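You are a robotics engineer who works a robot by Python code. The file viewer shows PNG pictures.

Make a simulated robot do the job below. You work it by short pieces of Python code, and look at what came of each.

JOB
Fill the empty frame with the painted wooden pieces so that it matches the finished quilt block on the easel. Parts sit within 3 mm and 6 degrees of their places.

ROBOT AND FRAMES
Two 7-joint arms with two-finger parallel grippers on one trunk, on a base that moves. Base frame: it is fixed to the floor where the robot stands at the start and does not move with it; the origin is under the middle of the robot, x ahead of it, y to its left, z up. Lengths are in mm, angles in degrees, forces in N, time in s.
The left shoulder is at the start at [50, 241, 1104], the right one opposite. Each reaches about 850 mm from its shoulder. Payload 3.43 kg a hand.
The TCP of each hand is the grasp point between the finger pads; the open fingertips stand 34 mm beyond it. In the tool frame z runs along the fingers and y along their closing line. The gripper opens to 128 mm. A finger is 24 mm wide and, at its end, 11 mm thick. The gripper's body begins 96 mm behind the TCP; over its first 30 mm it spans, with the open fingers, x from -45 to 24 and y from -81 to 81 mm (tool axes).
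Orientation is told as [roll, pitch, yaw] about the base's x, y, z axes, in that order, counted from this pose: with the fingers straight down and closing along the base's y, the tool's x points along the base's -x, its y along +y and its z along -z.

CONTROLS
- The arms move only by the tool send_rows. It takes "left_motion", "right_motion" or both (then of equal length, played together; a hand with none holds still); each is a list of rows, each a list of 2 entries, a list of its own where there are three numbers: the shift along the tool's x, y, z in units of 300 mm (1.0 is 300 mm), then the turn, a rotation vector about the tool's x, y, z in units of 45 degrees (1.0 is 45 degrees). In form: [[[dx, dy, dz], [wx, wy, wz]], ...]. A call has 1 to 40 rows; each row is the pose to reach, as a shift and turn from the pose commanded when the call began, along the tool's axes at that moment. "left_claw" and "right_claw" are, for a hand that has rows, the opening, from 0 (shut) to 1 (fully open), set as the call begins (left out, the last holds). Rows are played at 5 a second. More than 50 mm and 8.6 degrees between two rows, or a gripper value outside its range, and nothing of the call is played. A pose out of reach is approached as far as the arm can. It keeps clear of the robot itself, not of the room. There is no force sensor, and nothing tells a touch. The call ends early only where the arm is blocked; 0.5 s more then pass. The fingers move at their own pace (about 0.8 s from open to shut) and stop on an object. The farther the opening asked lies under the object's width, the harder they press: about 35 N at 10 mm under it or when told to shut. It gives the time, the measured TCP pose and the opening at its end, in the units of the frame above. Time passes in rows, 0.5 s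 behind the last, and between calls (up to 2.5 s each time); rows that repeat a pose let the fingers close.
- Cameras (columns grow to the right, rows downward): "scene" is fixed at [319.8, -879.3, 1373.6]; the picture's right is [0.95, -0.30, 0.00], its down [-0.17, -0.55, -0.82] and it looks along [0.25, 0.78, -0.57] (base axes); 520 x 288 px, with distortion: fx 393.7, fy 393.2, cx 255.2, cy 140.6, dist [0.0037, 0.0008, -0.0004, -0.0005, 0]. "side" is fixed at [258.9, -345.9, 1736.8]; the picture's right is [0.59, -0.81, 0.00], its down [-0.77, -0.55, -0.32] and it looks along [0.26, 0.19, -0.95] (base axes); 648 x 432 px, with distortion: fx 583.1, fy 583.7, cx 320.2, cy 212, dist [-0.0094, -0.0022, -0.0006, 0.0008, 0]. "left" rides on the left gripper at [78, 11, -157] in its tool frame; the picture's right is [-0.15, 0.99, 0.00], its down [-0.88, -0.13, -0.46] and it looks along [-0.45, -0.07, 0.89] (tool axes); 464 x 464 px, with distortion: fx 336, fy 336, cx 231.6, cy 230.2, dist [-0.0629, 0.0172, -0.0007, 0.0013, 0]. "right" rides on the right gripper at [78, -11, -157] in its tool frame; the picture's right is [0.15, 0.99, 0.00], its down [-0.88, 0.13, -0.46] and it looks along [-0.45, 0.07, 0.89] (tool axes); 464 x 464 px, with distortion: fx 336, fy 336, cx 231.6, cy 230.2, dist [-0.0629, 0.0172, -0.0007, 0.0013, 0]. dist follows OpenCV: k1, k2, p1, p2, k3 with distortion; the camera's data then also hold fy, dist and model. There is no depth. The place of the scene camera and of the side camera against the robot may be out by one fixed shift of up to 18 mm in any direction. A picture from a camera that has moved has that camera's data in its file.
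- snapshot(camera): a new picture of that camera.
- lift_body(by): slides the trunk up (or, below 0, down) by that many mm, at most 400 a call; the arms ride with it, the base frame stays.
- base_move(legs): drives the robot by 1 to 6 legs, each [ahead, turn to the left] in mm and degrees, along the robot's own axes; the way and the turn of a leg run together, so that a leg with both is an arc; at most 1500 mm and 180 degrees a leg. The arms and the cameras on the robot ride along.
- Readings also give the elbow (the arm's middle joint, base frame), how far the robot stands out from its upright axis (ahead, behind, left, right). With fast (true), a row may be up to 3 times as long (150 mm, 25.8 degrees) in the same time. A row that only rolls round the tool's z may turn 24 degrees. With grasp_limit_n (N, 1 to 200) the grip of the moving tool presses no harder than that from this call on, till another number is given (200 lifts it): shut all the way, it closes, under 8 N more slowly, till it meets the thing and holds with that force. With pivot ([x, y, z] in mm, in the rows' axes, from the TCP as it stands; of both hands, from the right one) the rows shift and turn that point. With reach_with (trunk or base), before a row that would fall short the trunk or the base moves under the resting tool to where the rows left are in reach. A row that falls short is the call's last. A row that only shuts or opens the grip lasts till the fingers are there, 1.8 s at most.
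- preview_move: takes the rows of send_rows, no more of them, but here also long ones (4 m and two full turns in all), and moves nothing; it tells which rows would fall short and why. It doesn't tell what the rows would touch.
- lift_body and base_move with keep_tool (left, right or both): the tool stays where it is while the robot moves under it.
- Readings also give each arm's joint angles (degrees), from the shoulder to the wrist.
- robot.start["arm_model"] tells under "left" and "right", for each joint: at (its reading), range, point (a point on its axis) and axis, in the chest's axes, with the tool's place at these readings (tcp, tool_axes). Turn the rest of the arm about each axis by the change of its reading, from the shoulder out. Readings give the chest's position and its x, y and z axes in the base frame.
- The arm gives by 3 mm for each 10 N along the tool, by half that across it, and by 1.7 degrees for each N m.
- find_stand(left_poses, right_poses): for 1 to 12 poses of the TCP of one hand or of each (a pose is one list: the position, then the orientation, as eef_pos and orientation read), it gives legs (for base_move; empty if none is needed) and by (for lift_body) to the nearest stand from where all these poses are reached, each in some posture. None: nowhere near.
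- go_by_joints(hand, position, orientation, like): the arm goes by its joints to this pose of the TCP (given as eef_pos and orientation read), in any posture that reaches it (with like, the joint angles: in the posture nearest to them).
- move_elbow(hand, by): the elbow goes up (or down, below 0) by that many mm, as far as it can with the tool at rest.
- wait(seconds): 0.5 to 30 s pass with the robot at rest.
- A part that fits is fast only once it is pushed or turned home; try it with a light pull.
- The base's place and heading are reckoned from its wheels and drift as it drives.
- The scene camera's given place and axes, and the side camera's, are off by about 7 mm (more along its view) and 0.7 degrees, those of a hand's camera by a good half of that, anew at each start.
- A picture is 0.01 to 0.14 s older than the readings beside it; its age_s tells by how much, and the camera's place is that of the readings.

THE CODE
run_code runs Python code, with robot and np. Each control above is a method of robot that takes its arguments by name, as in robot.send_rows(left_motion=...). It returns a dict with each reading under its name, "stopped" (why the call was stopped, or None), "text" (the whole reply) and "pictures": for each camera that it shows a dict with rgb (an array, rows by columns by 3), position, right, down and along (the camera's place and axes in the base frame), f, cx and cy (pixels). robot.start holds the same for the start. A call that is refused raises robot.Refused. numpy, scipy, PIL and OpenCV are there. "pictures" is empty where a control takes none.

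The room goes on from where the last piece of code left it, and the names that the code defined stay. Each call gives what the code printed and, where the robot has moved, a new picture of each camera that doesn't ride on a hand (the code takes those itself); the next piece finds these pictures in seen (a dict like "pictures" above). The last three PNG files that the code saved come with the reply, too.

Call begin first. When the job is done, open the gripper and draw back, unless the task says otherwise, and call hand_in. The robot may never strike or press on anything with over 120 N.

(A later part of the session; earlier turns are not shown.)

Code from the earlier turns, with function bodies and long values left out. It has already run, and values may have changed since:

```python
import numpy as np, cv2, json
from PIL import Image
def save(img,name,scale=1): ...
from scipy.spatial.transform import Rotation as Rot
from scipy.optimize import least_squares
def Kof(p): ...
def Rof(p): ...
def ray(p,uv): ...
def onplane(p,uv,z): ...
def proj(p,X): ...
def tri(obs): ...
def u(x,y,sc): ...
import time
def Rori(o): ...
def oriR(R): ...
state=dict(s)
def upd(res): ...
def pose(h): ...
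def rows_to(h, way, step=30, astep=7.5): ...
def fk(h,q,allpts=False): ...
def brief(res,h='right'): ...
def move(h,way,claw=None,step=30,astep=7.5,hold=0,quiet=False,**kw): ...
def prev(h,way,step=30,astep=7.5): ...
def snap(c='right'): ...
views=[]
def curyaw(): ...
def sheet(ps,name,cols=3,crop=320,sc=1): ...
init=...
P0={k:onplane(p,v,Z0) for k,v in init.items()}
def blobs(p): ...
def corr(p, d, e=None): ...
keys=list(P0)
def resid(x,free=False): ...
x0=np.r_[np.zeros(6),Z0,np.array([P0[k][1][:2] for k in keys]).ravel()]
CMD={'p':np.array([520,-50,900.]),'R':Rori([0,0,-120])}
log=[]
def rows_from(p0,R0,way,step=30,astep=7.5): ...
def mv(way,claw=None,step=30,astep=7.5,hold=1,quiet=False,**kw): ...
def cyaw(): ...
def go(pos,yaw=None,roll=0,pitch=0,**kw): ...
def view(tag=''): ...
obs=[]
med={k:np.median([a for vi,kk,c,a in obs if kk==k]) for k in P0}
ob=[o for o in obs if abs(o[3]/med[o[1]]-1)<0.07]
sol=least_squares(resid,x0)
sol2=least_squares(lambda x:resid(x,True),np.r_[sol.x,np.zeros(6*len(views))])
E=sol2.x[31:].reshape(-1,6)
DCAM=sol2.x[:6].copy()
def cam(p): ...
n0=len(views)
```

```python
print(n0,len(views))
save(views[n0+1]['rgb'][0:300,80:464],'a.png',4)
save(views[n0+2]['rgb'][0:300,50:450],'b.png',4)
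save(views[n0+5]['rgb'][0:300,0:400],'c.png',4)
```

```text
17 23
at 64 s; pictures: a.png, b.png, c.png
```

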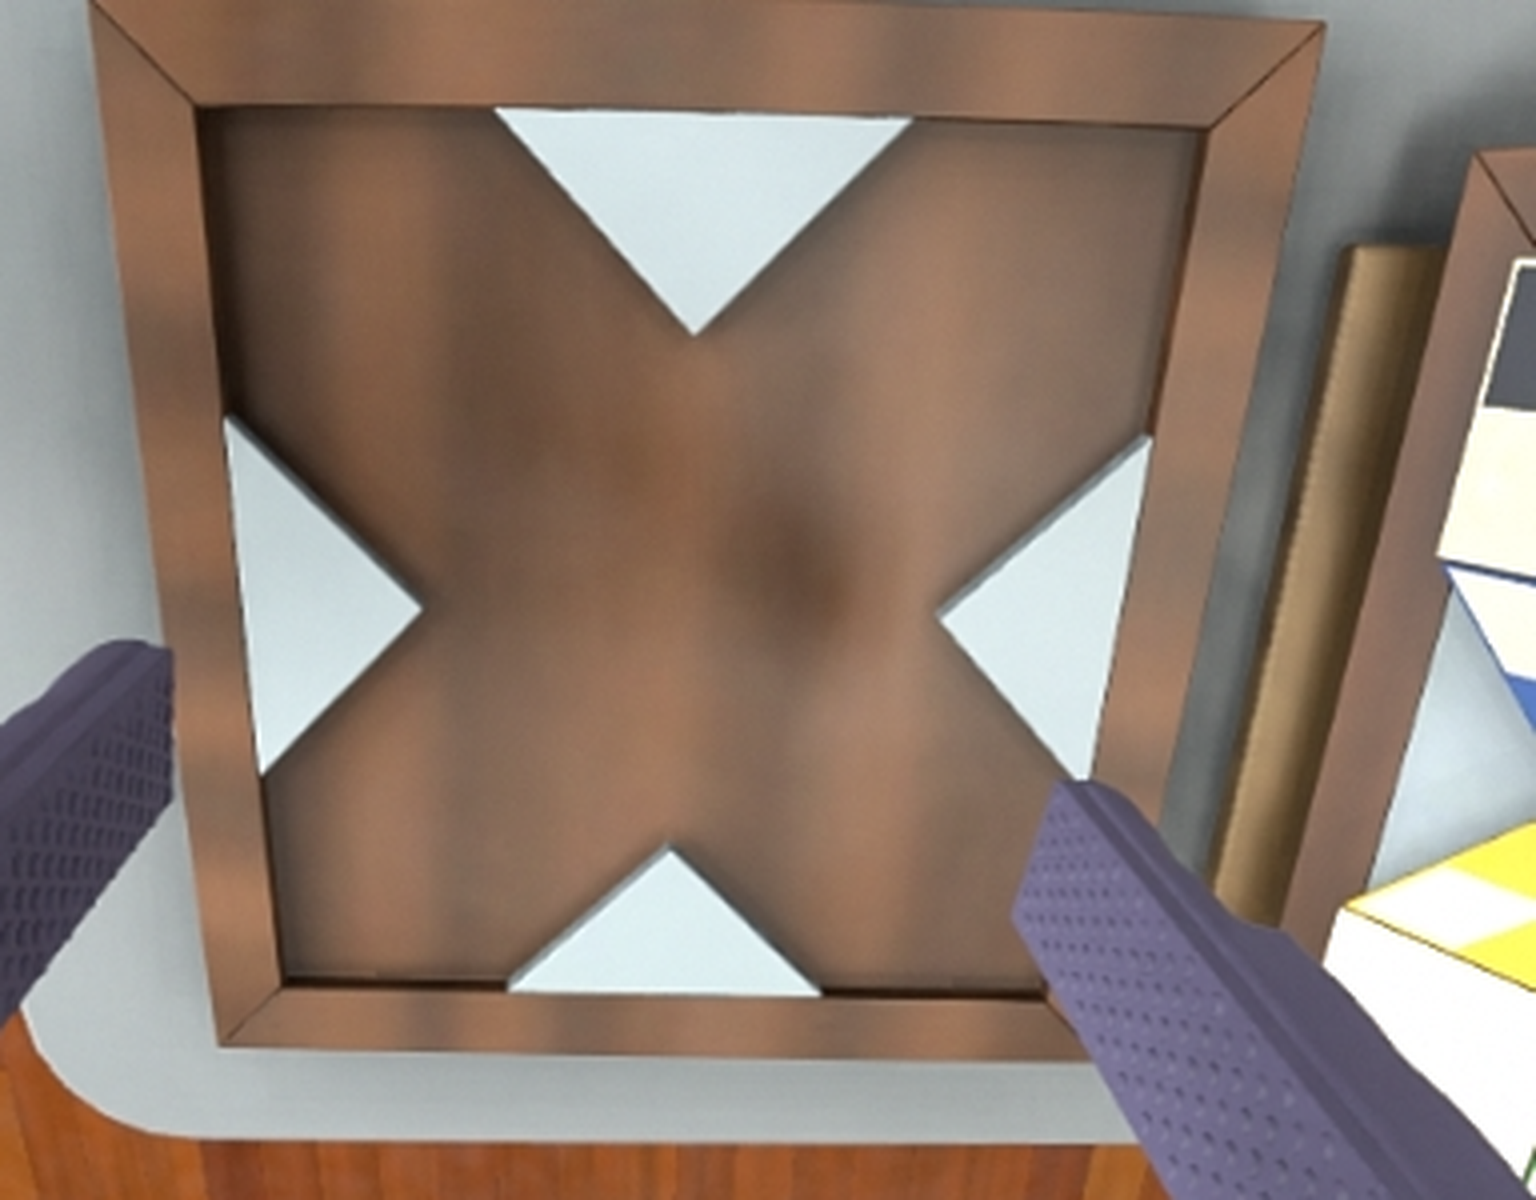

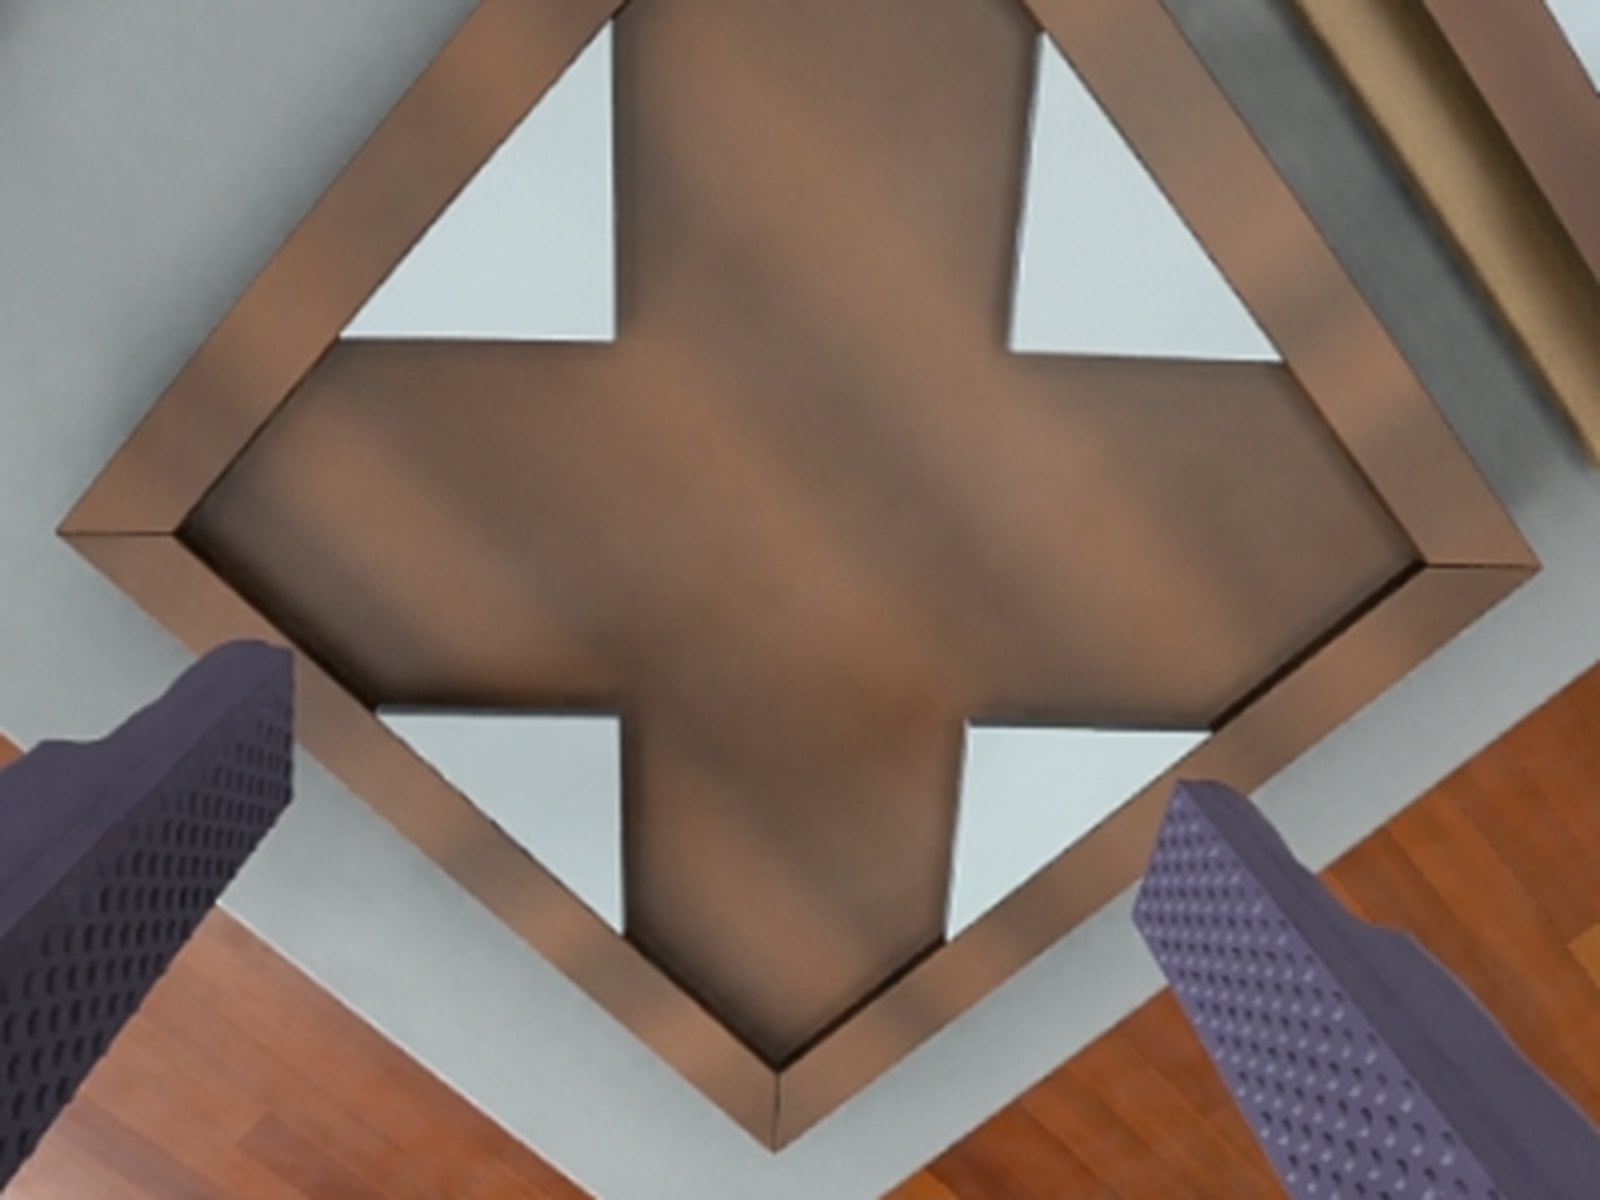

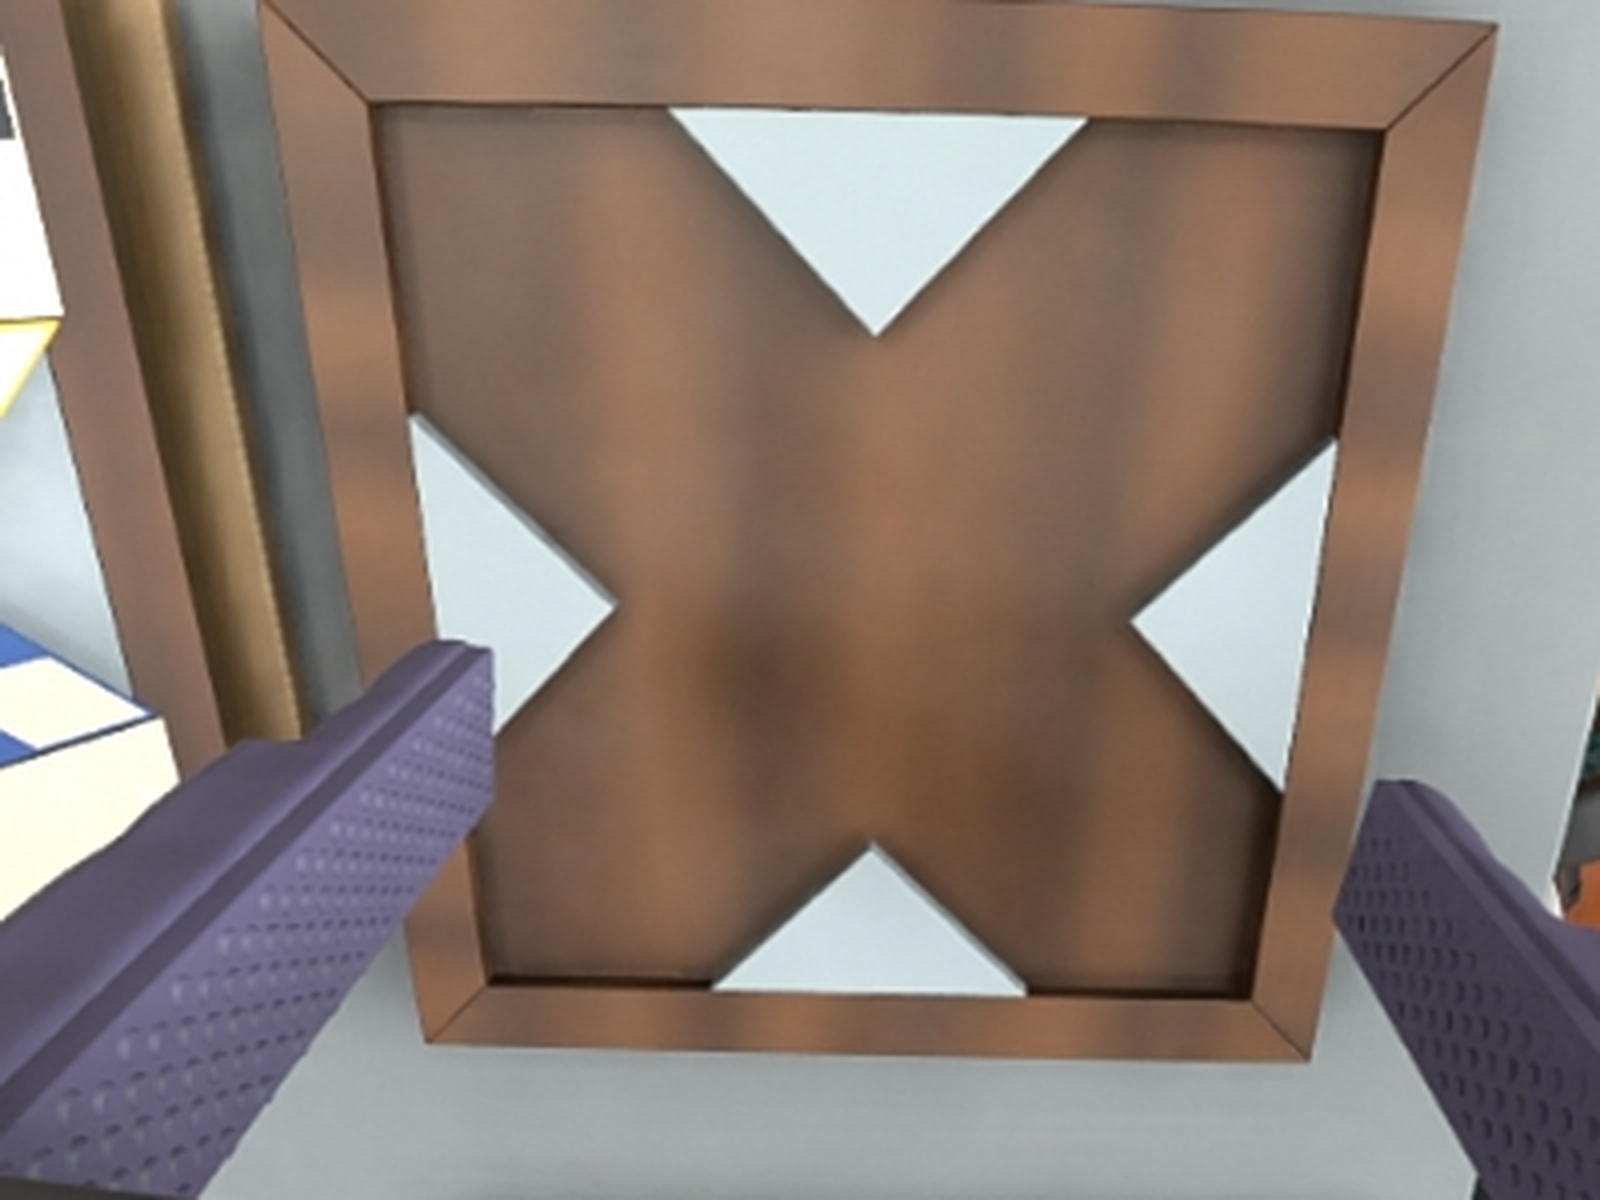

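```python
A,B,C=[cam(views[i]) for i in (18,19,22)]
a_=lambda x,y:u(x,y,4)+[80,0]; b_=lambda x,y:u(x,y,4)+[50,0]; c_=lambda x,y:u(x,y,4)
pts={'apexL':[(A,a_(695,337)),(B,b_(616,341)),(C,c_(873,846))],
'apexN':[(A,a_(422,609)),(B,b_(620,717)),(C,c_(1130,623))],
'apexR':[(A,a_(670,849)),(B,b_(966,726)),(C,c_(876,337))],
'apexF':[(A,a_(939,621)),(B,b_(1010,352)),(C,c_(616,607))],
'inNL':[(A,a_(195,105)),(B,b_(175,533)),(C,c_(1252,1000))],
'inNR':[(A,a_(281,988)),(B,b_(779,1072)),(C,c_(1386,131))],
'inFR':[(B,b_(1427,566)),(C,c_(369,102))],
'inFL':[(A,a_(1209,129)),(C,c_(487,986))],
'outNR':[(A,a_(219,1046)),(B,b_(776,1154)),(C,c_(1497,24))],
'outFL':[(A,a_(1325,22)),(C,c_(425,1043))],
'outNL':[(B,b_(56,532)),(C,c_(1311,1061))]}
T={}
for k,v in pts.items():
    X,e=tri(v);T[k]=X;print(k,X,e)
print(np.linalg.norm(T['inNL']-T['inNR']),np.linalg.norm(T['inFL']-T['inNL']),np.linalg.norm(T['apexL']-T['apexR']),np.linalg.norm(T['apexN']-T['apexF']),np.linalg.norm(T['outNL']-T['outNR']))
print('floor edge',[onplane(A,a_(420,980),z) for z in (750,752,754,756)])
```

```text
apexL [ 595.2  -343.8   760.55] [array([-1.6,  0.1]), array([-0.1,  0. ]), array([-1.5,  0. ])]
apexN [ 549.97 -401.94  762.39] [array([-0.6, -0. ]), array([-0.3,  0.2]), array([-1. , -0.2])]
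apexR [ 608.05 -447.32  761.68] [array([-1. , -0.2]), array([0.5, 0.1]), array([-0.8,  0.2])]
apexF [ 653.69 -389.21  761.85] [array([-1.3, -0.1]), array([0. , 0.1]), array([-1.4,  0.1])]
inNL [ 501.56 -318.11  760.47] [array([-1.1,  0.2]), array([-0.5,  0.1]), array([-1.1, -0.3])]
inNR [ 524.45 -495.45  761.39] [array([-0.6, -0.4]), array([-0.2,  0.7]), array([-1.6, -0.1])]
inFR [ 701.23 -473.32  761.41] [array([-0.4,  0.1]), array([-0.4, -0.1])]
inFL [ 679.17 -295.64  762.44] [array([-1.4,  0.1]), array([-1. ,  0.2])]
outNR [ 509.97 -514.48  761.34] [array([-0.7,  0.2]), array([-0.2,  0.1]), array([-1.3, -0. ])]
outFL [ 694.48 -276.35  761.02] [array([-1.4,  0.1]), array([-0.9,  0.2])]
outNL [ 481.63 -303.06  759.64] [array([-0.4,  0.2]), array([-0.4, -0.2])]
178.8148491259314 179.04054281263126 104.32864543870498 104.49450771384699 213.32354089084453
floor edge [array([[ 556.22, -495.54,  750.  ]]), array([[ 556.38, -494.36,  752.  ]]), array([[ 556.53, -493.18,  754.  ]]), array([[ 556.69, -492.  ,  756.  ]])]
at 64 s; pictures: none, as the robot has not moved
```

```python
# nominal mount (reported camera in the tool frame)
Mt=np.array([77.3,-11.4,-157.0]); MR=Rot.from_rotvec(np.mean([Rot.from_matrix(Rof(p)@p['Rt']).as_rotvec() for p in views],0)).as_matrix()
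print(np.mean([p['Rt'].T@(p['position']-p['tcp']) for p in views],0),np.std([p['Rt'].T@(p['position']-p['tcp']) for p in views],0),MR)
def toolcam(p=None):
    q={k:views[0][k] for k in('f','fy','cx','cy','dist')}
    q['position']=Mt;q['right'],q['down'],q['along']=MR
    return corr(q,DCAM)
TC=toolcam();print(TC['position'])
def draw(img,c,segs,crop,sc,col=(255,0,255)):
    x0,y0,x1,y1=crop
    im=np.array(Image.fromarray(img[y0:y1,x0:x1]).resize(((x1-x0)*sc,(y1-y0)*sc),Image.BICUBIC))
    for a,b in segs:
        uv=proj(c,np.linspace(a,b,8)); uv=((uv-[x0,y0]+.5)*sc-.5)
        cv2.polylines(im,[np.round(uv*16).astype(np.int32)],False,col,1,cv2.LINE_AA,4)
    return im
def fsegs(gap):
    S=[]
    for sg in(-1,1):
        y=sg*gap/2
        S+=[((-12,y,34),(12,y,34)),((12,y,34),(12,y,-60)),((-12,y,34),(-12,y,-60)),((12,y,34),(12,y+sg*11,34))]
    return S
im=views[6]['rgb']
save(np.hstack([draw(views[20]['rgb'],TC,fsegs(128.1),(40,140,160,280),6),draw(views[0]['rgb'],TC,fsegs(128.1),(310,170,430,310),6)]),'a.png')
for nm,uv in dict(Lnear=a_(172,649),Lfar=a_(172,799),Rnear=a_(1060,781),Rfar=a_(1014,914)).items():
    d=ray(TC,uv)[0];o=TC['position'];print(nm,o+d*(34-o[2])/d[2])
```

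```text
[  77.08  -11.36 -156.94] [1.28 1.03 0.92] [[ 0.15  0.99  0.  ]
 [-0.88  0.13 -0.46]
 [-0.45  0.07  0.89]]
[  73.05  -11.28 -152.2 ]
Lnear [ 10.85 -64.88  34.  ]
Lfar [-12.45 -64.7   34.  ]
Rnear [10.65 66.22 34.  ]
Rfar [-11.96  65.83  34.  ]
at 64 s; pictures: a.png
```

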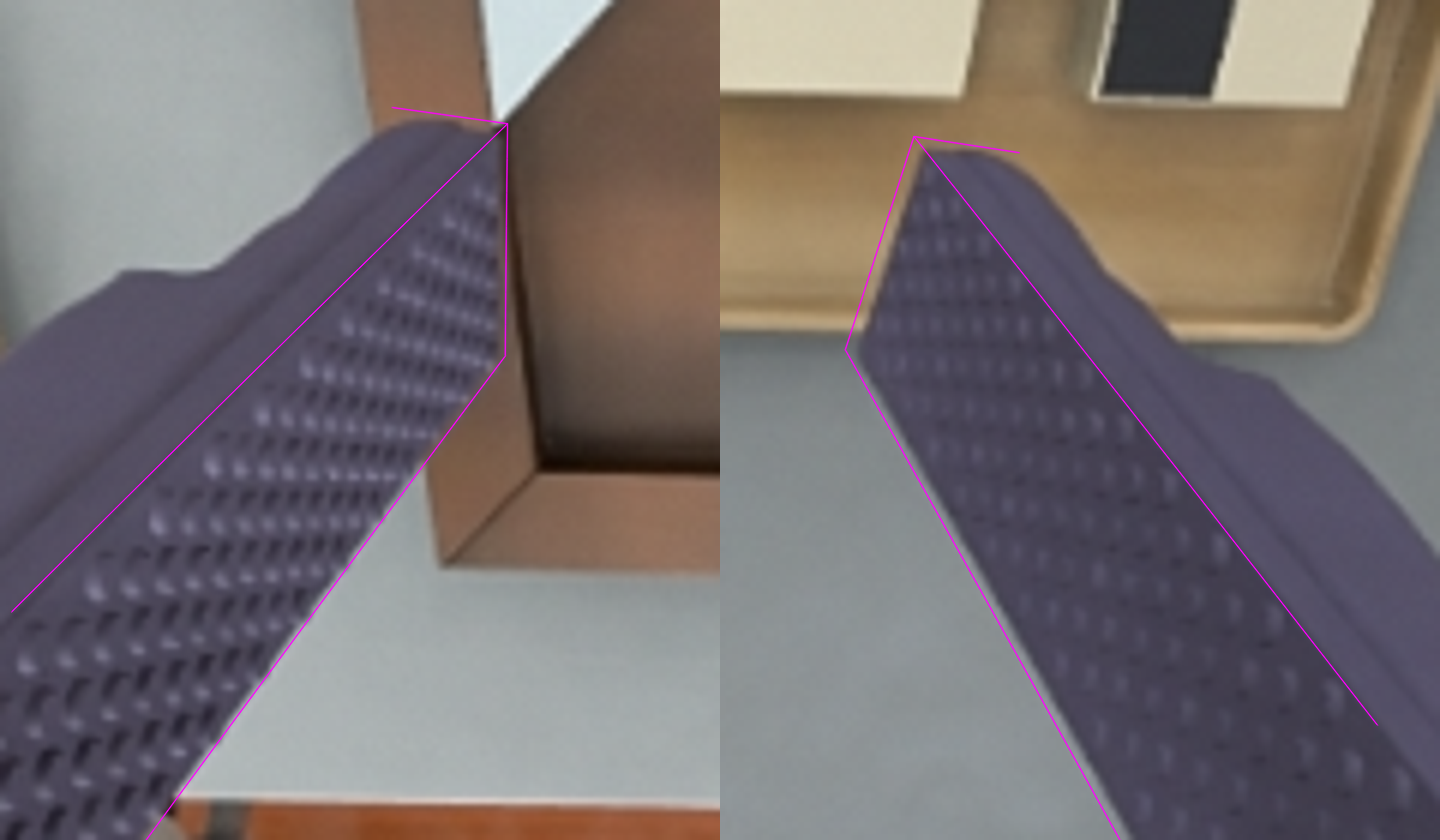

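```python
from scipy.ndimage import map_coordinates
def fingermask(gap,margin=3):
    m=np.zeros((464,464),np.uint8)
    for sg in(-1,1):
        y=sg*gap/2
        for zs,th in (((34,0),(11,13)),((0,-96),(17,34))):
            P=[(x,yy,z) for z,t in zip(zs,th) for x in(-12.5,12.5) for yy in(y,y+sg*t)]
            uv=projp(TC,P); cv2.fillConvexPoly(m,cv2.convexHull(np.round(uv).astype(np.int32)),1)
    cv2.fillConvexPoly(m,np.array([[0,290],[463,343],[463,463],[0,463]],np.int32),1)
    return cv2.dilate(m,np.ones((2*margin+1,2*margin+1),np.uint8))>0
def projp(p,X):
    X=np.array(X,float).reshape(-1,3);c=(X-np.array(p['position'],float))@Rof(p).T
    n=c[:,:2]/c[:,2:];r2=np.minimum((n**2).sum(1,keepdims=True),1.2)
    return n*(1+p['dist'][0]*r2+p['dist'][1]*r2*r2)*p['f']+[p['cx'],p['cy']]
def find_edges(p,c,A,B,inside,W=3.0,mask=None,spacing=2.0,trim=0.1,thr=6,mode='first',frac=0.4):
    """samples on the 3D segment A-B; returns t (0..1) and the subpixel edge points. inside: a 3D point on the inner side"""
    A=np.array(A,float);B=np.array(B,float)
    ua,ub=proj(c,[A,B]);n=int(np.linalg.norm(ub-ua)*(1-2*trim)/spacing)
    if n<2 or n>600: return np.zeros(0),np.zeros((0,2)),np.zeros((0,2))
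    t=np.linspace(trim,1-trim,n);X=A+t[:,None]*(B-A);uv=proj(c,X);tg=proj(c,X+(B-A)*1e-3)-uv;tg/=np.linalg.norm(tg,axis=1,keepdims=True)
    nr=np.c_[tg[:,1],-tg[:,0]]
    if np.mean(((proj(c,inside)-uv)*nr).sum(1))>0: nr=-nr
    ok=(uv>W+3).all(1)&(uv<460-W).all(1)
    if mask is not None:
        for w in(-W,0,W):
            q=np.clip(np.round(uv+nr*w).astype(int),0,463);ok&=~mask[q[:,1],q[:,0]]
    t,uv,tg,nr=t[ok],uv[ok],tg[ok],nr[ok]
    if not len(t): return t,uv,nr
    if '_f' not in p:
        from scipy.ndimage import spline_filter
        p['_f']=[spline_filter(cv2.GaussianBlur(p['rgb'][...,k].astype(np.float64),(0,0),0.45),3) for k in range(3)]
    ws=np.arange(-W-.5,W+.51,.125)
    Q=uv[:,None,None,:]+ws[None,:,None,None]*nr[:,None,None,:]+np.array([-1,0,1.])[None,None,:,None]*tg[:,None,None,:]
    pr=np.stack([map_coordinates(f,[Q[...,1],Q[...,0]],order=3,prefilter=False).mean(2) for f in p['_f']],-1)
    g=np.linalg.norm(pr[:,8:]-pr[:,:-8],axis=2);wc=ws[4:-4]
    T,U,N=[],[],[]
    for i in range(len(t)):
        gi=g[i];pk=np.where((gi[1:-1]>=gi[:-2])&(gi[1:-1]>gi[2:])&(gi[1:-1]>max(thr,frac*gi.max())))[0]+1
        if not len(pk): continue
        j={'first':pk[0],'last':pk[-1],'max':pk[np.argmax(gi[pk])],'near':pk[np.argmin(abs(wc[pk]))]}[mode]
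        d=(gi[j-1]-gi[j+1])/(2*(gi[j-1]-2*gi[j]+gi[j+1]))
        T.append(t[i]);U.append(uv[i]+nr[i]*(wc[j]+d*.125));N.append(nr[i])
    return np.array(T),np.array(U).reshape(-1,2),np.array(N).reshape(-1,2)
def R2(a): a=np.radians(a);return np.array([[np.cos(a),-np.sin(a)],[np.sin(a),np.cos(a)]])
def frame_edges(x):
    # x: cx,cy,yaw,z,half inner,apex distance,half outer
    cx,cy,yw,z,h,ap,ho=x[:7];E=[]
    f=lambda R,v:np.r_[R@np.array(v)+[cx,cy],z]
    for k in range(4):
        R=R2(yw+90*k);b=h-ap
        ins=f(R,[h-10,0])
        E+=[(f(R,[ap,0]),f(R,[h,b]),ins,'tri'),(f(R,[ap,0]),f(R,[h,-b]),ins,'tri'),(f(R,[h,b]),f(R,[h,-b]),ins,'base')]
        E+=[(f(R,[ho,-ho]),f(R,[ho,ho]),ins,'out')]
        E+=[(f(R,[h,b]),f(R,[h,h]),f(R,[ho,60]),'in'),(f(R,[h,-b]),f(R,[h,-h]),f(R,[ho,-60]),'in')]
    return E
def fit_multi(model,x0,vs,iters=(4,2.5,2),sig=(.1,.1,.1,.5,.5,.5),use=None,prior=None,dcam=False,verbose=True,**kw):
    nx=len(x0);x=np.r_[x0,np.zeros(6*len(vs))];sig=np.array(sig)
    for W in iters:
        D=[]
        for vi,p in enumerate(vs):
            c=corr(p,DCAM,x[nx+6*vi:nx+6*vi+6]);m=fingermask(p['gap'])
            for ei,(A,B,I,kind) in enumerate(model(x[:nx])):
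                if use and kind not in use: continue
                t,U,N=find_edges(p,c,A,B,I,W,m,**kw)
                if len(t)>2: D.append((vi,ei,t,U,N))
        def f(x):
            E=model(x[:nx]);r=[]
            for vi,p in enumerate(vs):
                d=[q for q in D if q[0]==vi]
                if not d: continue
                c=corr(p,DCAM,x[nx+6*vi:nx+6*vi+6])
                X=np.vstack([E[q[1]][0]+q[2][:,None]*(E[q[1]][1]-E[q[1]][0]) for q in d])
                r.append(((proj(c,X)-np.vstack([q[3] for q in d]))*np.vstack([q[4] for q in d])).sum(1))
            return np.concatenate(r)
        def g(x):
            r=f(x);r=np.sign(r)*np.sqrt(np.log1p((r/.3)**2))*.3
            return np.r_[r,(x[nx:].reshape(-1,6)/sig).ravel()*.6,prior(x[:nx]) if prior else []]
        x=least_squares(g,x,x_scale=1.0,max_nfev=15).x
    r=f(x)
    if verbose: print('n',len(r),'mad',1.48*np.median(abs(r)))
    E=model(x[:nx]);st={};i=0
    for q in D:
        st.setdefault(E[q[1]][3],[]).append((q[0],q[1],float(np.median(r[i:i+len(q[2])]))));i+=len(q[2])
    return x[:nx],x[nx:].reshape(-1,6),st
fx,E,st=fit_multi(frame_edges,[601.7,-395.6,7.3,761.4,89.4,52.2,106.7],views[17:23])
print(fx);print(E)
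for k,v in st.items(): print(k,np.mean([a[2] for a in v]),np.std([a[2] for a in v]))
save(draw(views[19]['rgb'],corr(views[19],DCAM,E[2]),[e[:2] for e in frame_edges(fx)],(50,0,450,300),4),'a.png')
```

```text
n 4503 mad 0.22625869224402584
[ 601.2  -395.54    7.18  763.55   88.94   52.15  105.84]
[[ 0.13  0.04 -0.01 -0.21 -0.16  0.18]
 [-0.03 -0.09 -0.04 -0.8   0.17  0.04]
 [-0.04 -0.05 -0.03 -0.11  0.61 -0.53]
 [-0.19 -0.05 -0.03  0.1  -1.3   0.63]
 [ 0.08 -0.03  0.08 -0.35 -0.01 -0.28]
 [-0.06 -0.01  0.02 -0.1   0.39 -0.18]]
tri -0.02441122414844377 0.14258196671127085
base 0.2551558917143675 0.10929366704618039
out -0.06995921903678418 0.25897900184539674
in 0.2826372690132354 0.23189166417192267
at 64 s; pictures: a.png
```

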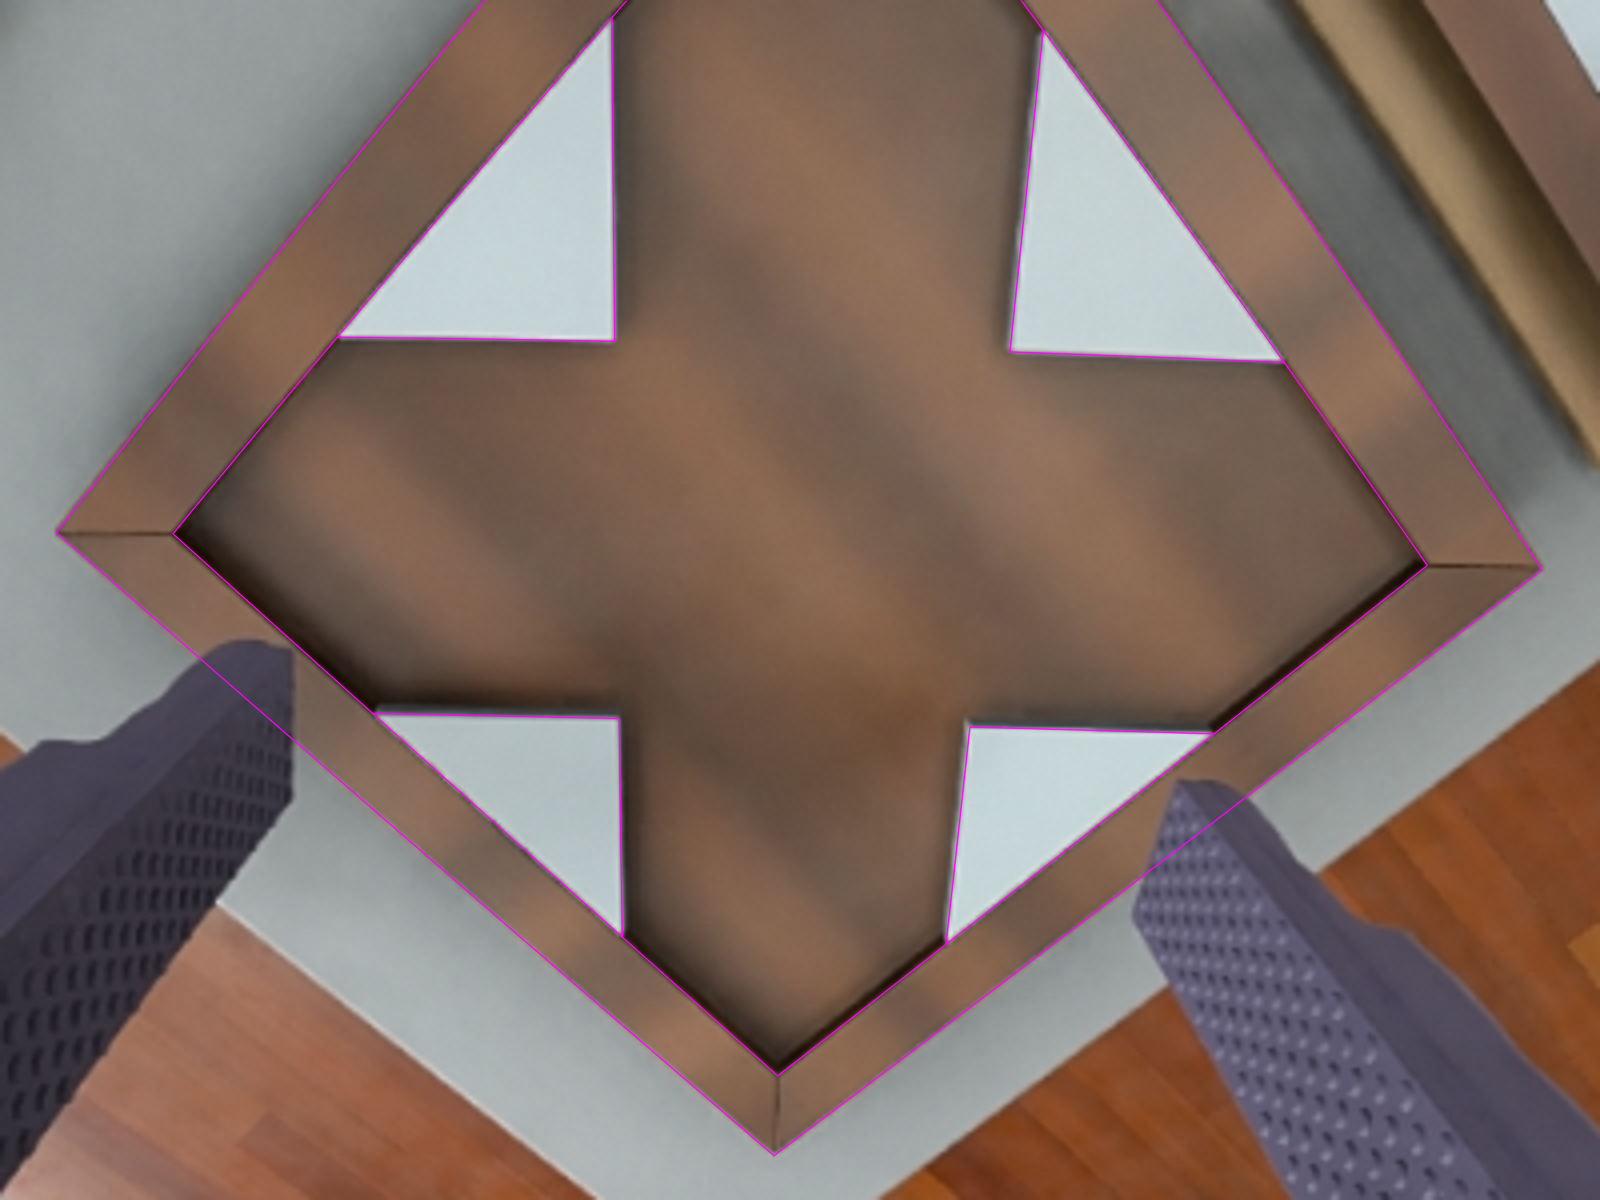

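```python
c22,s22=np.cos(np.radians(22.5)),np.sin(np.radians(22.5))
def outline(kind,a):
    # local x points to the painted corner
    if kind=='S': d=a/np.sqrt(2);return np.array([[d,0],[0,d],[-d,0],[0,-d]])
    return np.array([[a*c22,0],[0,a*s22],[-a*c22,0],[0,-a*s22]])
def piece_edges(kind,x,y,th,z,a,pin,T=None):
    V=outline(kind,a);R=R2(th)
    f=(lambda v:np.r_[R@v+[x,y],z]) if T is None else (lambda v:T(np.r_[R@v+[x,y],z]))
    c=f(np.zeros(2));E=[];k=kind if kind=='S' else 'D'
    E+=[(f(V[1]),f(V[2]),c,k+'e'),(f(V[3]),f(V[2]),c,k+'e')]
    E+=[(f(V[1]),f(V[1]+(V[0]-V[1])*.54),c,k+'e'),(f(V[3]),f(V[3]+(V[0]-V[3])*.54),c,k+'e')]
    q=np.array([pin,0]);L=(V[0][0]-pin)/(2*V[0][0])*.9;ci=f(np.array([-V[0][0],0]))
    E+=[(f(q),f(q+(V[1]-V[2])*L),ci,k+'p'),(f(q),f(q+(V[3]-V[2])*L),ci,k+'p')]
    return E
def tray_model(x):
    z,aD,aS,pD,pS=x[:5];E=[]
    for i,k in enumerate(keys):
        S=k[0]=='S';E+=piece_edges(k[0],*x[5+3*i:8+3*i],z,aS if S else aD,pS if S else pD)
    return E
# initial poses
c0=cam(views[0]);xi=[759.6,50.5,50.5,5,4]
PP=sol2.x[7:31].reshape(-1,2)
for i,k in enumerate(keys):
    ctr=onplane(c0,init[k][0],759.6)[0][:2]
    if k=='G2': ctr=onplane(cam(views[8]),u(1165,335,3),759.6)[0][:2]
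    if k=='R1': ctr=onplane(cam(views[8]),u(848,682,3),759.6)[0][:2]
    d=PP[i]-ctr;print(k,ctr,np.linalg.norm(d));xi+=[*ctr,np.degrees(np.arctan2(d[1],d[0]))]
t0=time.time()
tv=[views[i] for i in (0,3,4,6,7,8,9,11,14,16)]
tx,E,st=fit_multi(tray_model,xi,tv,iters=(4,3,2),spacing=3)
print(time.time()-t0,tx[:5]);print(tx[5:].reshape(-1,3));print(E)
for k,v in st.items(): print(k,np.mean([a[2] for a in v]),np.std([a[2] for a in v]))
save(draw(tv[4]['rgb'],corr(tv[4],DCAM,E[4]),[e[:2] for e in tray_model(tx)],(30,0,430,260),4),'a.png')
```

```text
R1 [ 500.87 -172.13] 22.059655805055705
Y1 [ 493.26 -117.55] 25.218373236325807
G1 [484.31 -52.28] 25.61670893864597
R2 [474.61  13.47] 21.267640647093415
S1 [478.13  79.28] 18.323519243669093
S2 [469.5  160.14] 20.138623485496908
G2 [ 623.07 -167.55] 25.55387067801425
B1 [604.09 -98.54] 27.990869323789493
B2 [601.27 -38.08] 28.551229893975638
Y2 [592.73  27.57] 28.45269596656736
S3 [578.26  99.15] 18.11612363755386
S4 [567.72 174.05] 18.496511778444635
n 4979 mad 0.1269160754192097
37.93671011924744 [760.39  50.82  51.32   3.45   2.18]
[[ 499.02 -173.22   19.46]
 [ 493.99 -117.22    7.15]
 [ 485.83  -51.88    7.16]
 [ 477.41   13.54 -172.81]
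 [ 478.08   79.78    0.57]
 [ 468.86  161.49  142.16]
 [ 621.39 -167.66 -172.74]
 [ 606.7   -99.3    -6.04]
 [ 604.72  -36.88    7.17]
 [ 596.32   28.58    7.23]
 [ 577.63   97.72  142.09]
 [ 567.91  173.97  -37.74]]
[[ 0.12  0.08 -0.02  0.18 -0.74  0.32]
 [-0.12  0.02  0.    0.42  0.35 -0.24]
 [ 0.09  0.02  0.05 -0.2  -0.78 -0.54]
 [-0.11 -0.02 -0.04 -0.17  0.24 -0.84]
 [-0.03 -0.02 -0.01 -0.32  0.36  0.27]
 [ 0.    0.   -0.01  0.23  0.02  0.31]
 [ 0.01 -0.04  0.03 -0.22 -0.03  0.17]
 [ 0.08 -0.05 -0.   -0.36 -0.72  0.59]
 [-0.05  0.13  0.1   0.5   0.22 -0.73]
 [-0.04  0.04 -0.04  0.12  0.12  0.39]]
De 0.008716759919976646 0.16122151771015852
Dp 0.006361860239177439 0.11698086945706723
Se -0.007979097542751369 0.0820367487151121
Sp -0.015634840374106264 0.14639243688932377
at 64 s; pictures: a.png
```

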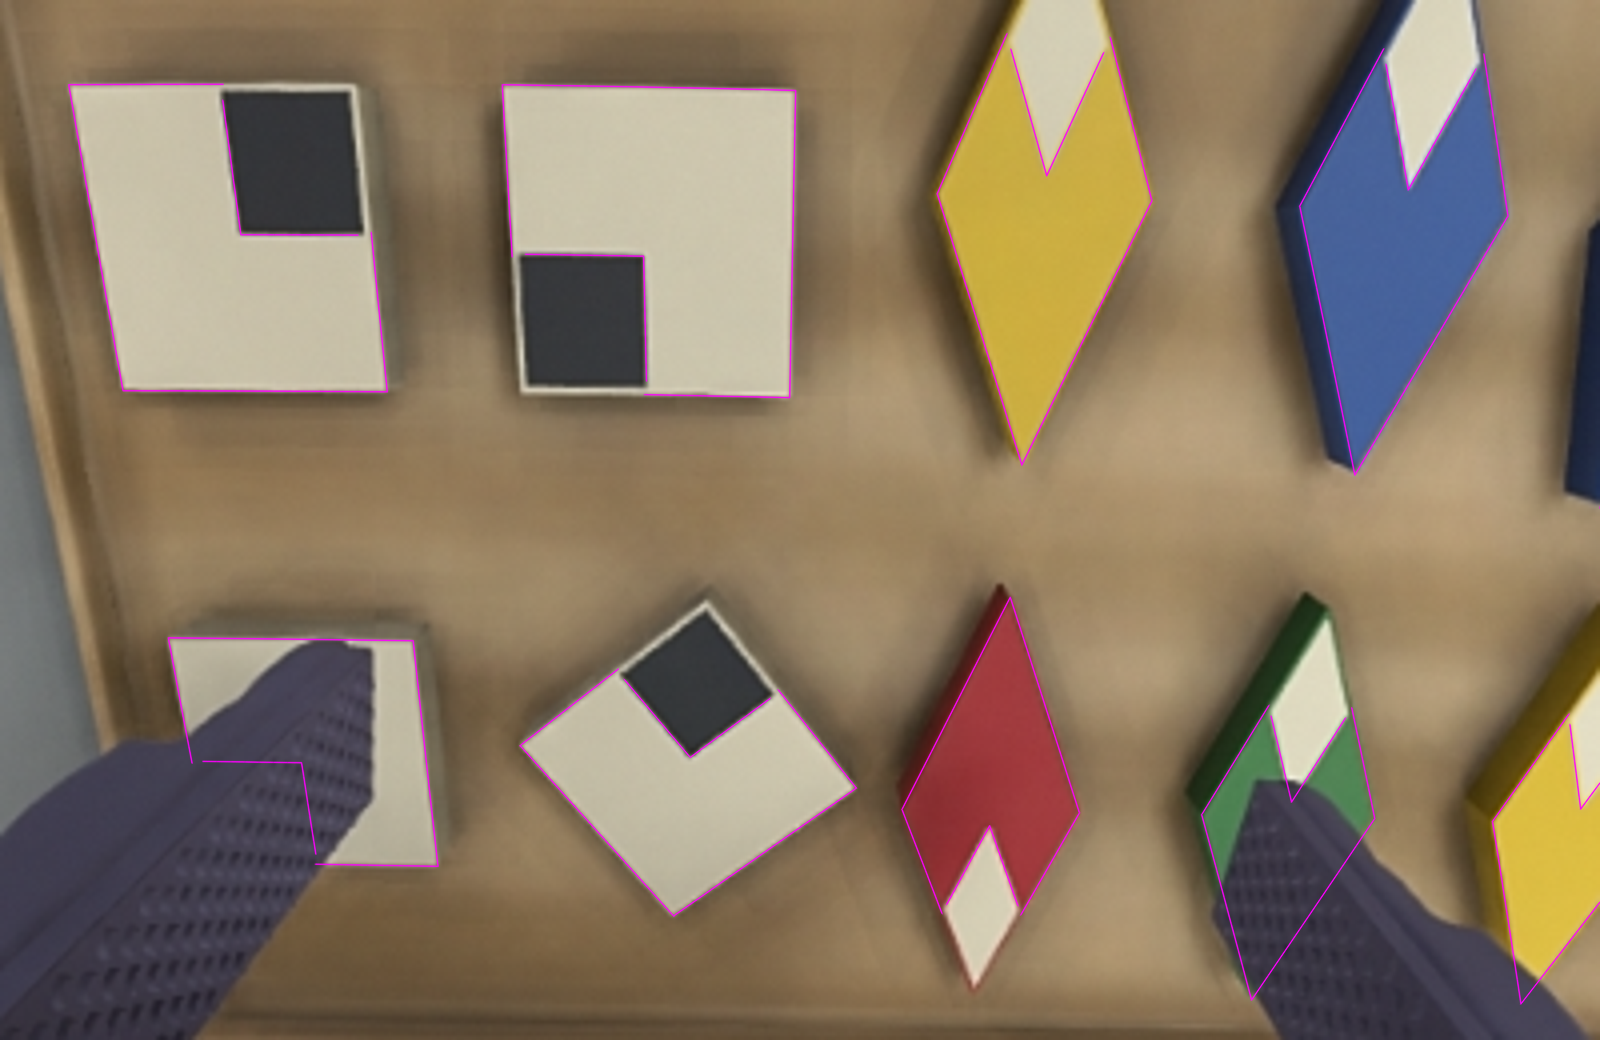

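```python
def bottom_scan(p,c,edges,rng,mask=None):
    # for each edge whose side face shows, colour profile against depth below the top edge
    out=[]
    for A,B,I in edges:
        n=np.cross(B-A,[0,0,1.]);n/=np.linalg.norm(n)
        if n@(I-A)>0:n=-n
        v=np.array(c['position'])-(A+B)/2
        sens=np.linalg.norm(proj(c,(A+B)/2-[0,0,1.])-proj(c,(A+B)/2))
        ua,ub=proj(c,[A,B]);tg=(ub-ua)/np.linalg.norm(ub-ua);dv=(proj(c,(A+B)/2-[0,0,1.])-proj(c,(A+B)/2))[0];sens=abs(tg[0]*dv[1]-tg[1]*dv[0])
        if n@v<=0 or sens<0.35: continue
        ds=np.arange(-4,rng,.1);t=np.linspace(.25,.75,15)
        X=A+t[None,:,None]*(B-A)-ds[:,None,None]*np.array([0,0,1.]);uv=proj(c,X.reshape(-1,3))
        if uv.min()<3 or uv.max()>460: continue
        if mask is not None and mask[uv[:,1].astype(int),uv[:,0].astype(int)].any(): continue
        pr=np.stack([map_coordinates(p['rgb'][...,k].astype(float),[uv[:,1],uv[:,0]],order=3).reshape(len(ds),-1).mean(1) for k in range(3)],-1)
        k=int(5/sens);g=np.linalg.norm(pr[2*k:]-pr[:-2*k],axis=1);dc=ds[k:-k]
        m=dc>max(2.5,1.6/sens);out.append((round(sens,2),round(float(dc[m][np.argmax(g[m])]),1),round(float(dc[~m][np.argmax(g[~m])]),1)))
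    return out
EE=tray_model(tx);allo=[]
for p,e in zip(tv,E):
    allo+=bottom_scan(p,corr(p,DCAM,e),[q[:3] for q in EE if q[3]=='De'],20,fingermask(128))
allo=np.array(allo);print('thickness',np.percentile(allo[:,1]-allo[:,2],[10,25,50,75,90]),np.percentile(allo[:,1],[10,25,50,75,90]),len(allo))
fx,FE,st=fit_multi(frame_edges,[601.7,-395.6,7.3,761.4,89.4,52.2,106.7],views[17:23],iters=(3,2))
for p,e in zip(views[17:23],FE):
    print(bottom_scan(p,corr(p,DCAM,e),[q[:3] for q in frame_edges(fx) if q[3] in('in','tri')],12,fingermask(128)))
go([600,-260,880],-180)
gv=[]
for g in (1.0,0.7,0.42,0.28,0.1):
    mv([(CMD['p'],CMD['R'])],claw=g,hold=4);gv.append(view('gap'))
sheet(gv,'v.png',cols=3)
```

```text
thickness [14.2  14.33 14.6  14.9  15.25] [14.25 14.5  14.65 15.   15.2 ] 26
n 4502 mad 0.22625220159362328
[(np.float64(0.36), 5.3, 0.0), (np.float64(0.41), 4.2, -0.9), (np.float64(0.41), 5.3, -0.1), (np.float64(0.44), 4.9, -0.3)]
[(np.float64(0.43), 5.4, -0.4), (np.float64(0.51), 4.6, -1.0), (np.float64(0.37), 4.4, -1.0), (np.float64(0.37), 5.5, -0.1), (np.float64(0.54), 5.5, 0.1), (np.float64(0.55), 5.0, -0.1)]
[(np.float64(0.39), 5.3, -0.2), (np.float64(0.43), 5.1, -0.3), (np.float64(0.39), 4.9, 0.3), (np.float64(0.56), 5.3, -0.2), (np.float64(0.49), 5.2, -0.1)]
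[(np.float64(0.49), 5.4, -0.1), (np.float64(0.49), 5.5, -0.3), (np.float64(0.46), 5.5, -0.4), (np.float64(0.38), 5.4, -0.1)]
[(np.float64(0.5), 5.1, 0.0), (np.float64(0.41), 4.4, 0.1), (np.float64(0.5), 5.3, -0.5), (np.float64(0.44), 4.9, -0.2)]
[(np.float64(0.42), 5.2, -0.2), (np.float64(0.48), 5.1, -0.7), (np.float64(0.36), 5.4, 0.1), (np.float64(0.55), 5.2, 0.1), (np.float64(0.55), 5.5, -0.3), (np.float64(0.37), 5.3, 0.0), (np.float64(0.4), 5.0, -0.6)]
t 66.5 cmd [ 600. -260.  880.] yaw -180.0 err [-1.8  0.1 -1. ] [ 0.   0.2 -0. ] gap 128.1 q [-10.0, 115.4, -7.8, 105.3, -69.0, 67.0, 35.9] 
t 67.6 cmd [ 600. -260.  880.] yaw -180.0 err [-1.7  0.2 -1. ] [ 0.   0.2 -0.1] gap 128.1 q [-10.0, 115.3, -7.8, 105.3, -69.0, 67.0, 36.0] 
t 69.4 cmd [ 600. -260.  880.] yaw -180.0 err [-1.7  0.2 -1. ] [ 0.   0.2 -0.1] gap 89.9 q [-10.0, 115.3, -7.8, 105.3, -69.0, 67.0, 36.0] 
t 71.4 cmd [ 600. -260.  880.] yaw -180.0 err [-1.7  0.2 -1. ] [ 0.   0.2 -0.1] gap 53.7 q [-10.0, 115.3, -7.8, 105.3, -69.0, 67.0, 36.0] 
t 73.0 cmd [ 600. -260.  880.] yaw -180.0 err [-1.7  0.2 -1. ] [ 0.   0.2 -0.1] gap 35.9 q [-10.0, 115.3, -7.8, 105.3, -69.0, 67.0, 36.0] 
t 74.6 cmd [ 600. -260.  880.] yaw -180.0 err [-1.7  0.2 -1. ] [ 0.   0.2 -0.1] gap 12.7 q [-10.0, 115.3, -7.8, 105.3, -69.0, 67.0, 36.0]
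at 75 s; pictures: scene, side, v.png
```

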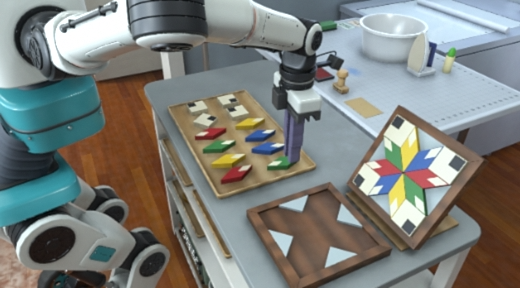

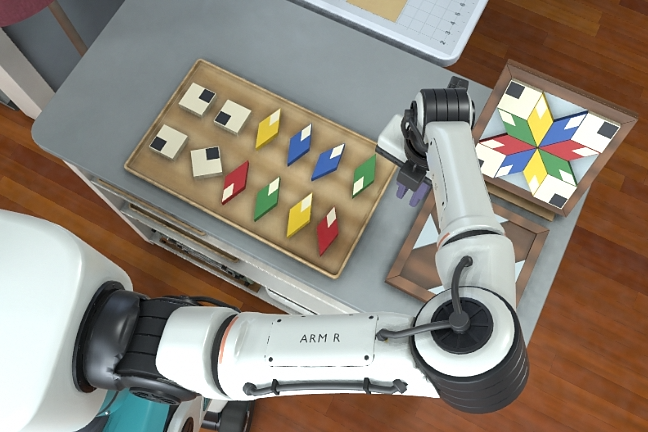

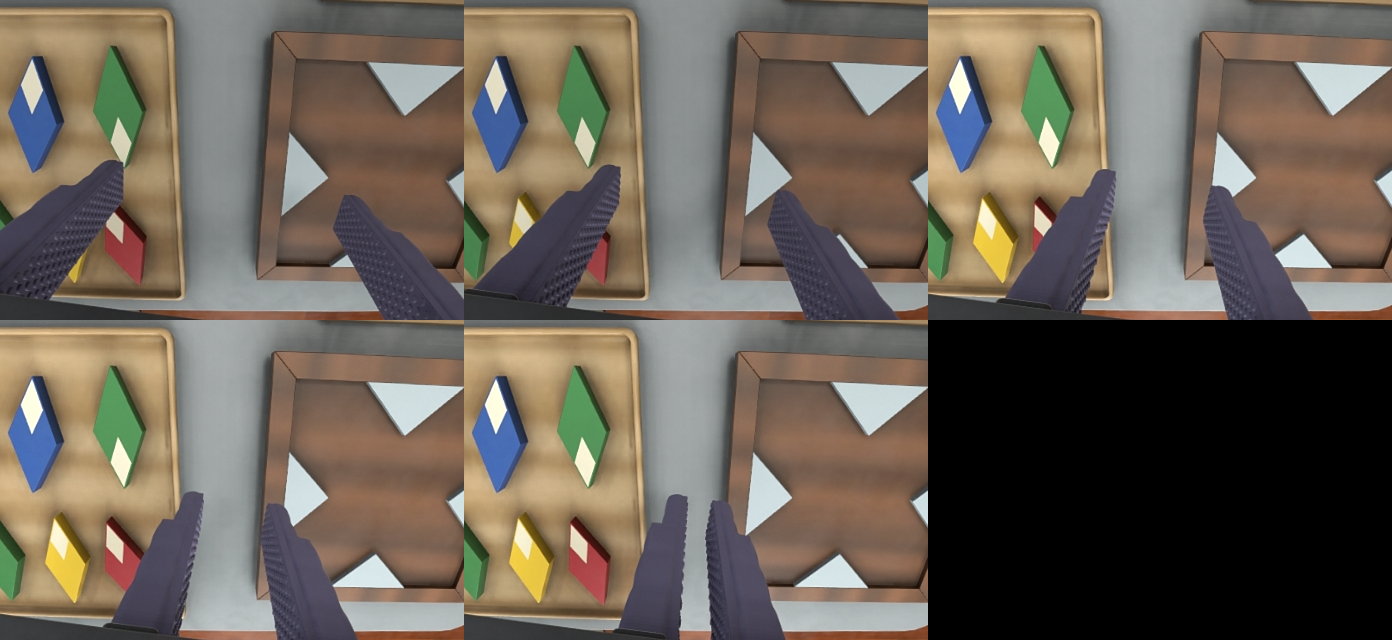

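```python
D=[]
for p in gv:
    for sg in(-1,1):
        y=sg*(p['gap']/2+1.0)+0.6
        A,B=np.array([-10,y,34.]),np.array([8,y,34.])
        t,U,N=find_edges(p,TC,A,B,[0,y+sg*20,34],W=3,spacing=1,mode='last',frac=.5)
        d=ray(TC,U);o=TC['position'];X=o+d*((34-o[2])/d[:,2])[:,None]
        print(p['gap'],sg,np.median(X[:,1]),np.median(X[:,1])-sg*p['gap']/2,np.std(X[:,1]))
        D.append((sg,p['gap'],np.median(X[:,1])))
D=np.array(D)
m=D[:,1]>30
Am=np.c_[D[m,0]*D[m,1]/2,D[m,0],np.ones(m.sum())];co=np.linalg.lstsq(Am,D[m,2],rcond=None)[0];print(co,Am@co-D[m,2],'ztip',TC['position'][2]+(34-TC['position'][2])/co[0])
save(np.hstack([draw(gv[4]['rgb'],TC,fsegs(gv[4]['gap']),(180,160,290,270),7),draw(gv[2]['rgb'],TC,fsegs(gv[2]['gap']),(160,160,310,270),7)]),'a.png')
n0=len(views)
for pos,yaw,ro,pi in [([560,-340,850],-180,0,0),([560,-450,850],-180,0,0),([600,-400,850],-90,0,15),([600,-400,850],-90,15,0),([600,-380,850],-90,-20,0),([640,-400,840],-40,0,0),([600,-400,940],-90,0,0),([610,-390,830],-90,0,0)]:
    go(pos,yaw,ro,pi,hold=3,claw=0.3);view('frame')
sheet(views[n0:],'v.png',cols=4)
```

```text
128.1 -1 -64.67376391732641 -0.6237639173264142 0.09153654298582338
128.1 1 65.39513528628473 1.3451352862847301 0.054866650560764875
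89.9 -1 -45.41078137434917 -0.46078137434916755 0.14490961659911422
89.9 1 46.241041538127625 1.2910415381276223 0.06612367048358399
53.7 -1 -27.02971801640953 -0.17971801640952734 0.22155817400209493
53.7 1 28.040106955255197 1.190106955255196 0.09026112394856545
35.9 -1 -17.8809002700619 0.06909972993809887 0.13021777010432142
35.9 1 18.481271054375046 0.531271054375047 0.3996297426847059
12.7 -1 -5.525238898451203 0.8247611015487966 0.30243328175483886
12.7 1 7.29174343604824 0.94174343604824 0.13214515640027608
[1.01 0.13 0.4 ] [-0.05  0.12  0.07 -0.11  0.05 -0.27 -0.07  0.26] ztip 31.331020430476116
t 76.1 cmd [ 560. -340.  850.] yaw -180.0 err [-2.2 -0.9 -1.6] [ 0.   0.1 -0.1] gap 38.1 q [11.1, 118.0, -39.5, 108.0, -68.4, 58.4, 23.8] 
t 77.6 cmd [ 560. -450.  850.] yaw -180.0 err [-1.3 -0.4 -0.9] [ 0.1  0.2 -0.1] gap 38.1 q [18.7, 118.1, -54.2, 92.8, -60.7, 59.4, 1.4] 
t 81.1 cmd [ 600. -400.  850.] yaw -90.0 err [-1.1  0.3  0. ] [-0.2  0.  -0.2] gap 38.1 q [35.2, 104.4, -55.2, 81.3, -59.4, 73.1, -91.2] 
t 82.4 cmd [ 600. -400.  850.] yaw -90.0 err [-0.8 -1.4 -0.1] [ 0.2  0.2 -0.4] gap 38.1 q [33.2, 116.3, -59.6, 104.8, -77.9, 48.8, -71.3] 
t 84.1 cmd [ 600. -380.  850.] yaw -90.0 err [-0.5 -1.2 -1. ] [ 0.1  0.2 -0.2] gap 38.1 q [34.2, 78.3, -26.7, 71.5, -97.2, 114.2, -77.3] 
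t 86.4 cmd [ 640. -400.  840.] yaw -40.0 err [ 1.4 -1.6  1. ] [0. 0. 0.] gap 38.1 q [21.8, 94.4, -31.5, 80.8, -84.4, 81.2, -127.1] 
t 88.5 cmd [ 600. -400.  940.] yaw -90.0 err [ 0.8 -0.8 -1.7] [-0.2 -0.1 -0.2] gap 38.1 q [25.0, 111.1, -33.1, 89.9, -71.1, 83.9, -76.7] 
t 90.0 cmd [ 610. -390.  830.] yaw -90.0 err [ 0.6 -2.1 -1.5] [-0.2  0.  -0.1] gap 38.1 q [20.9, 102.5, -40.4, 89.8, -77.9, 71.4, -73.9]
at 90 s; pictures: scene, side, a.png, v.png
```

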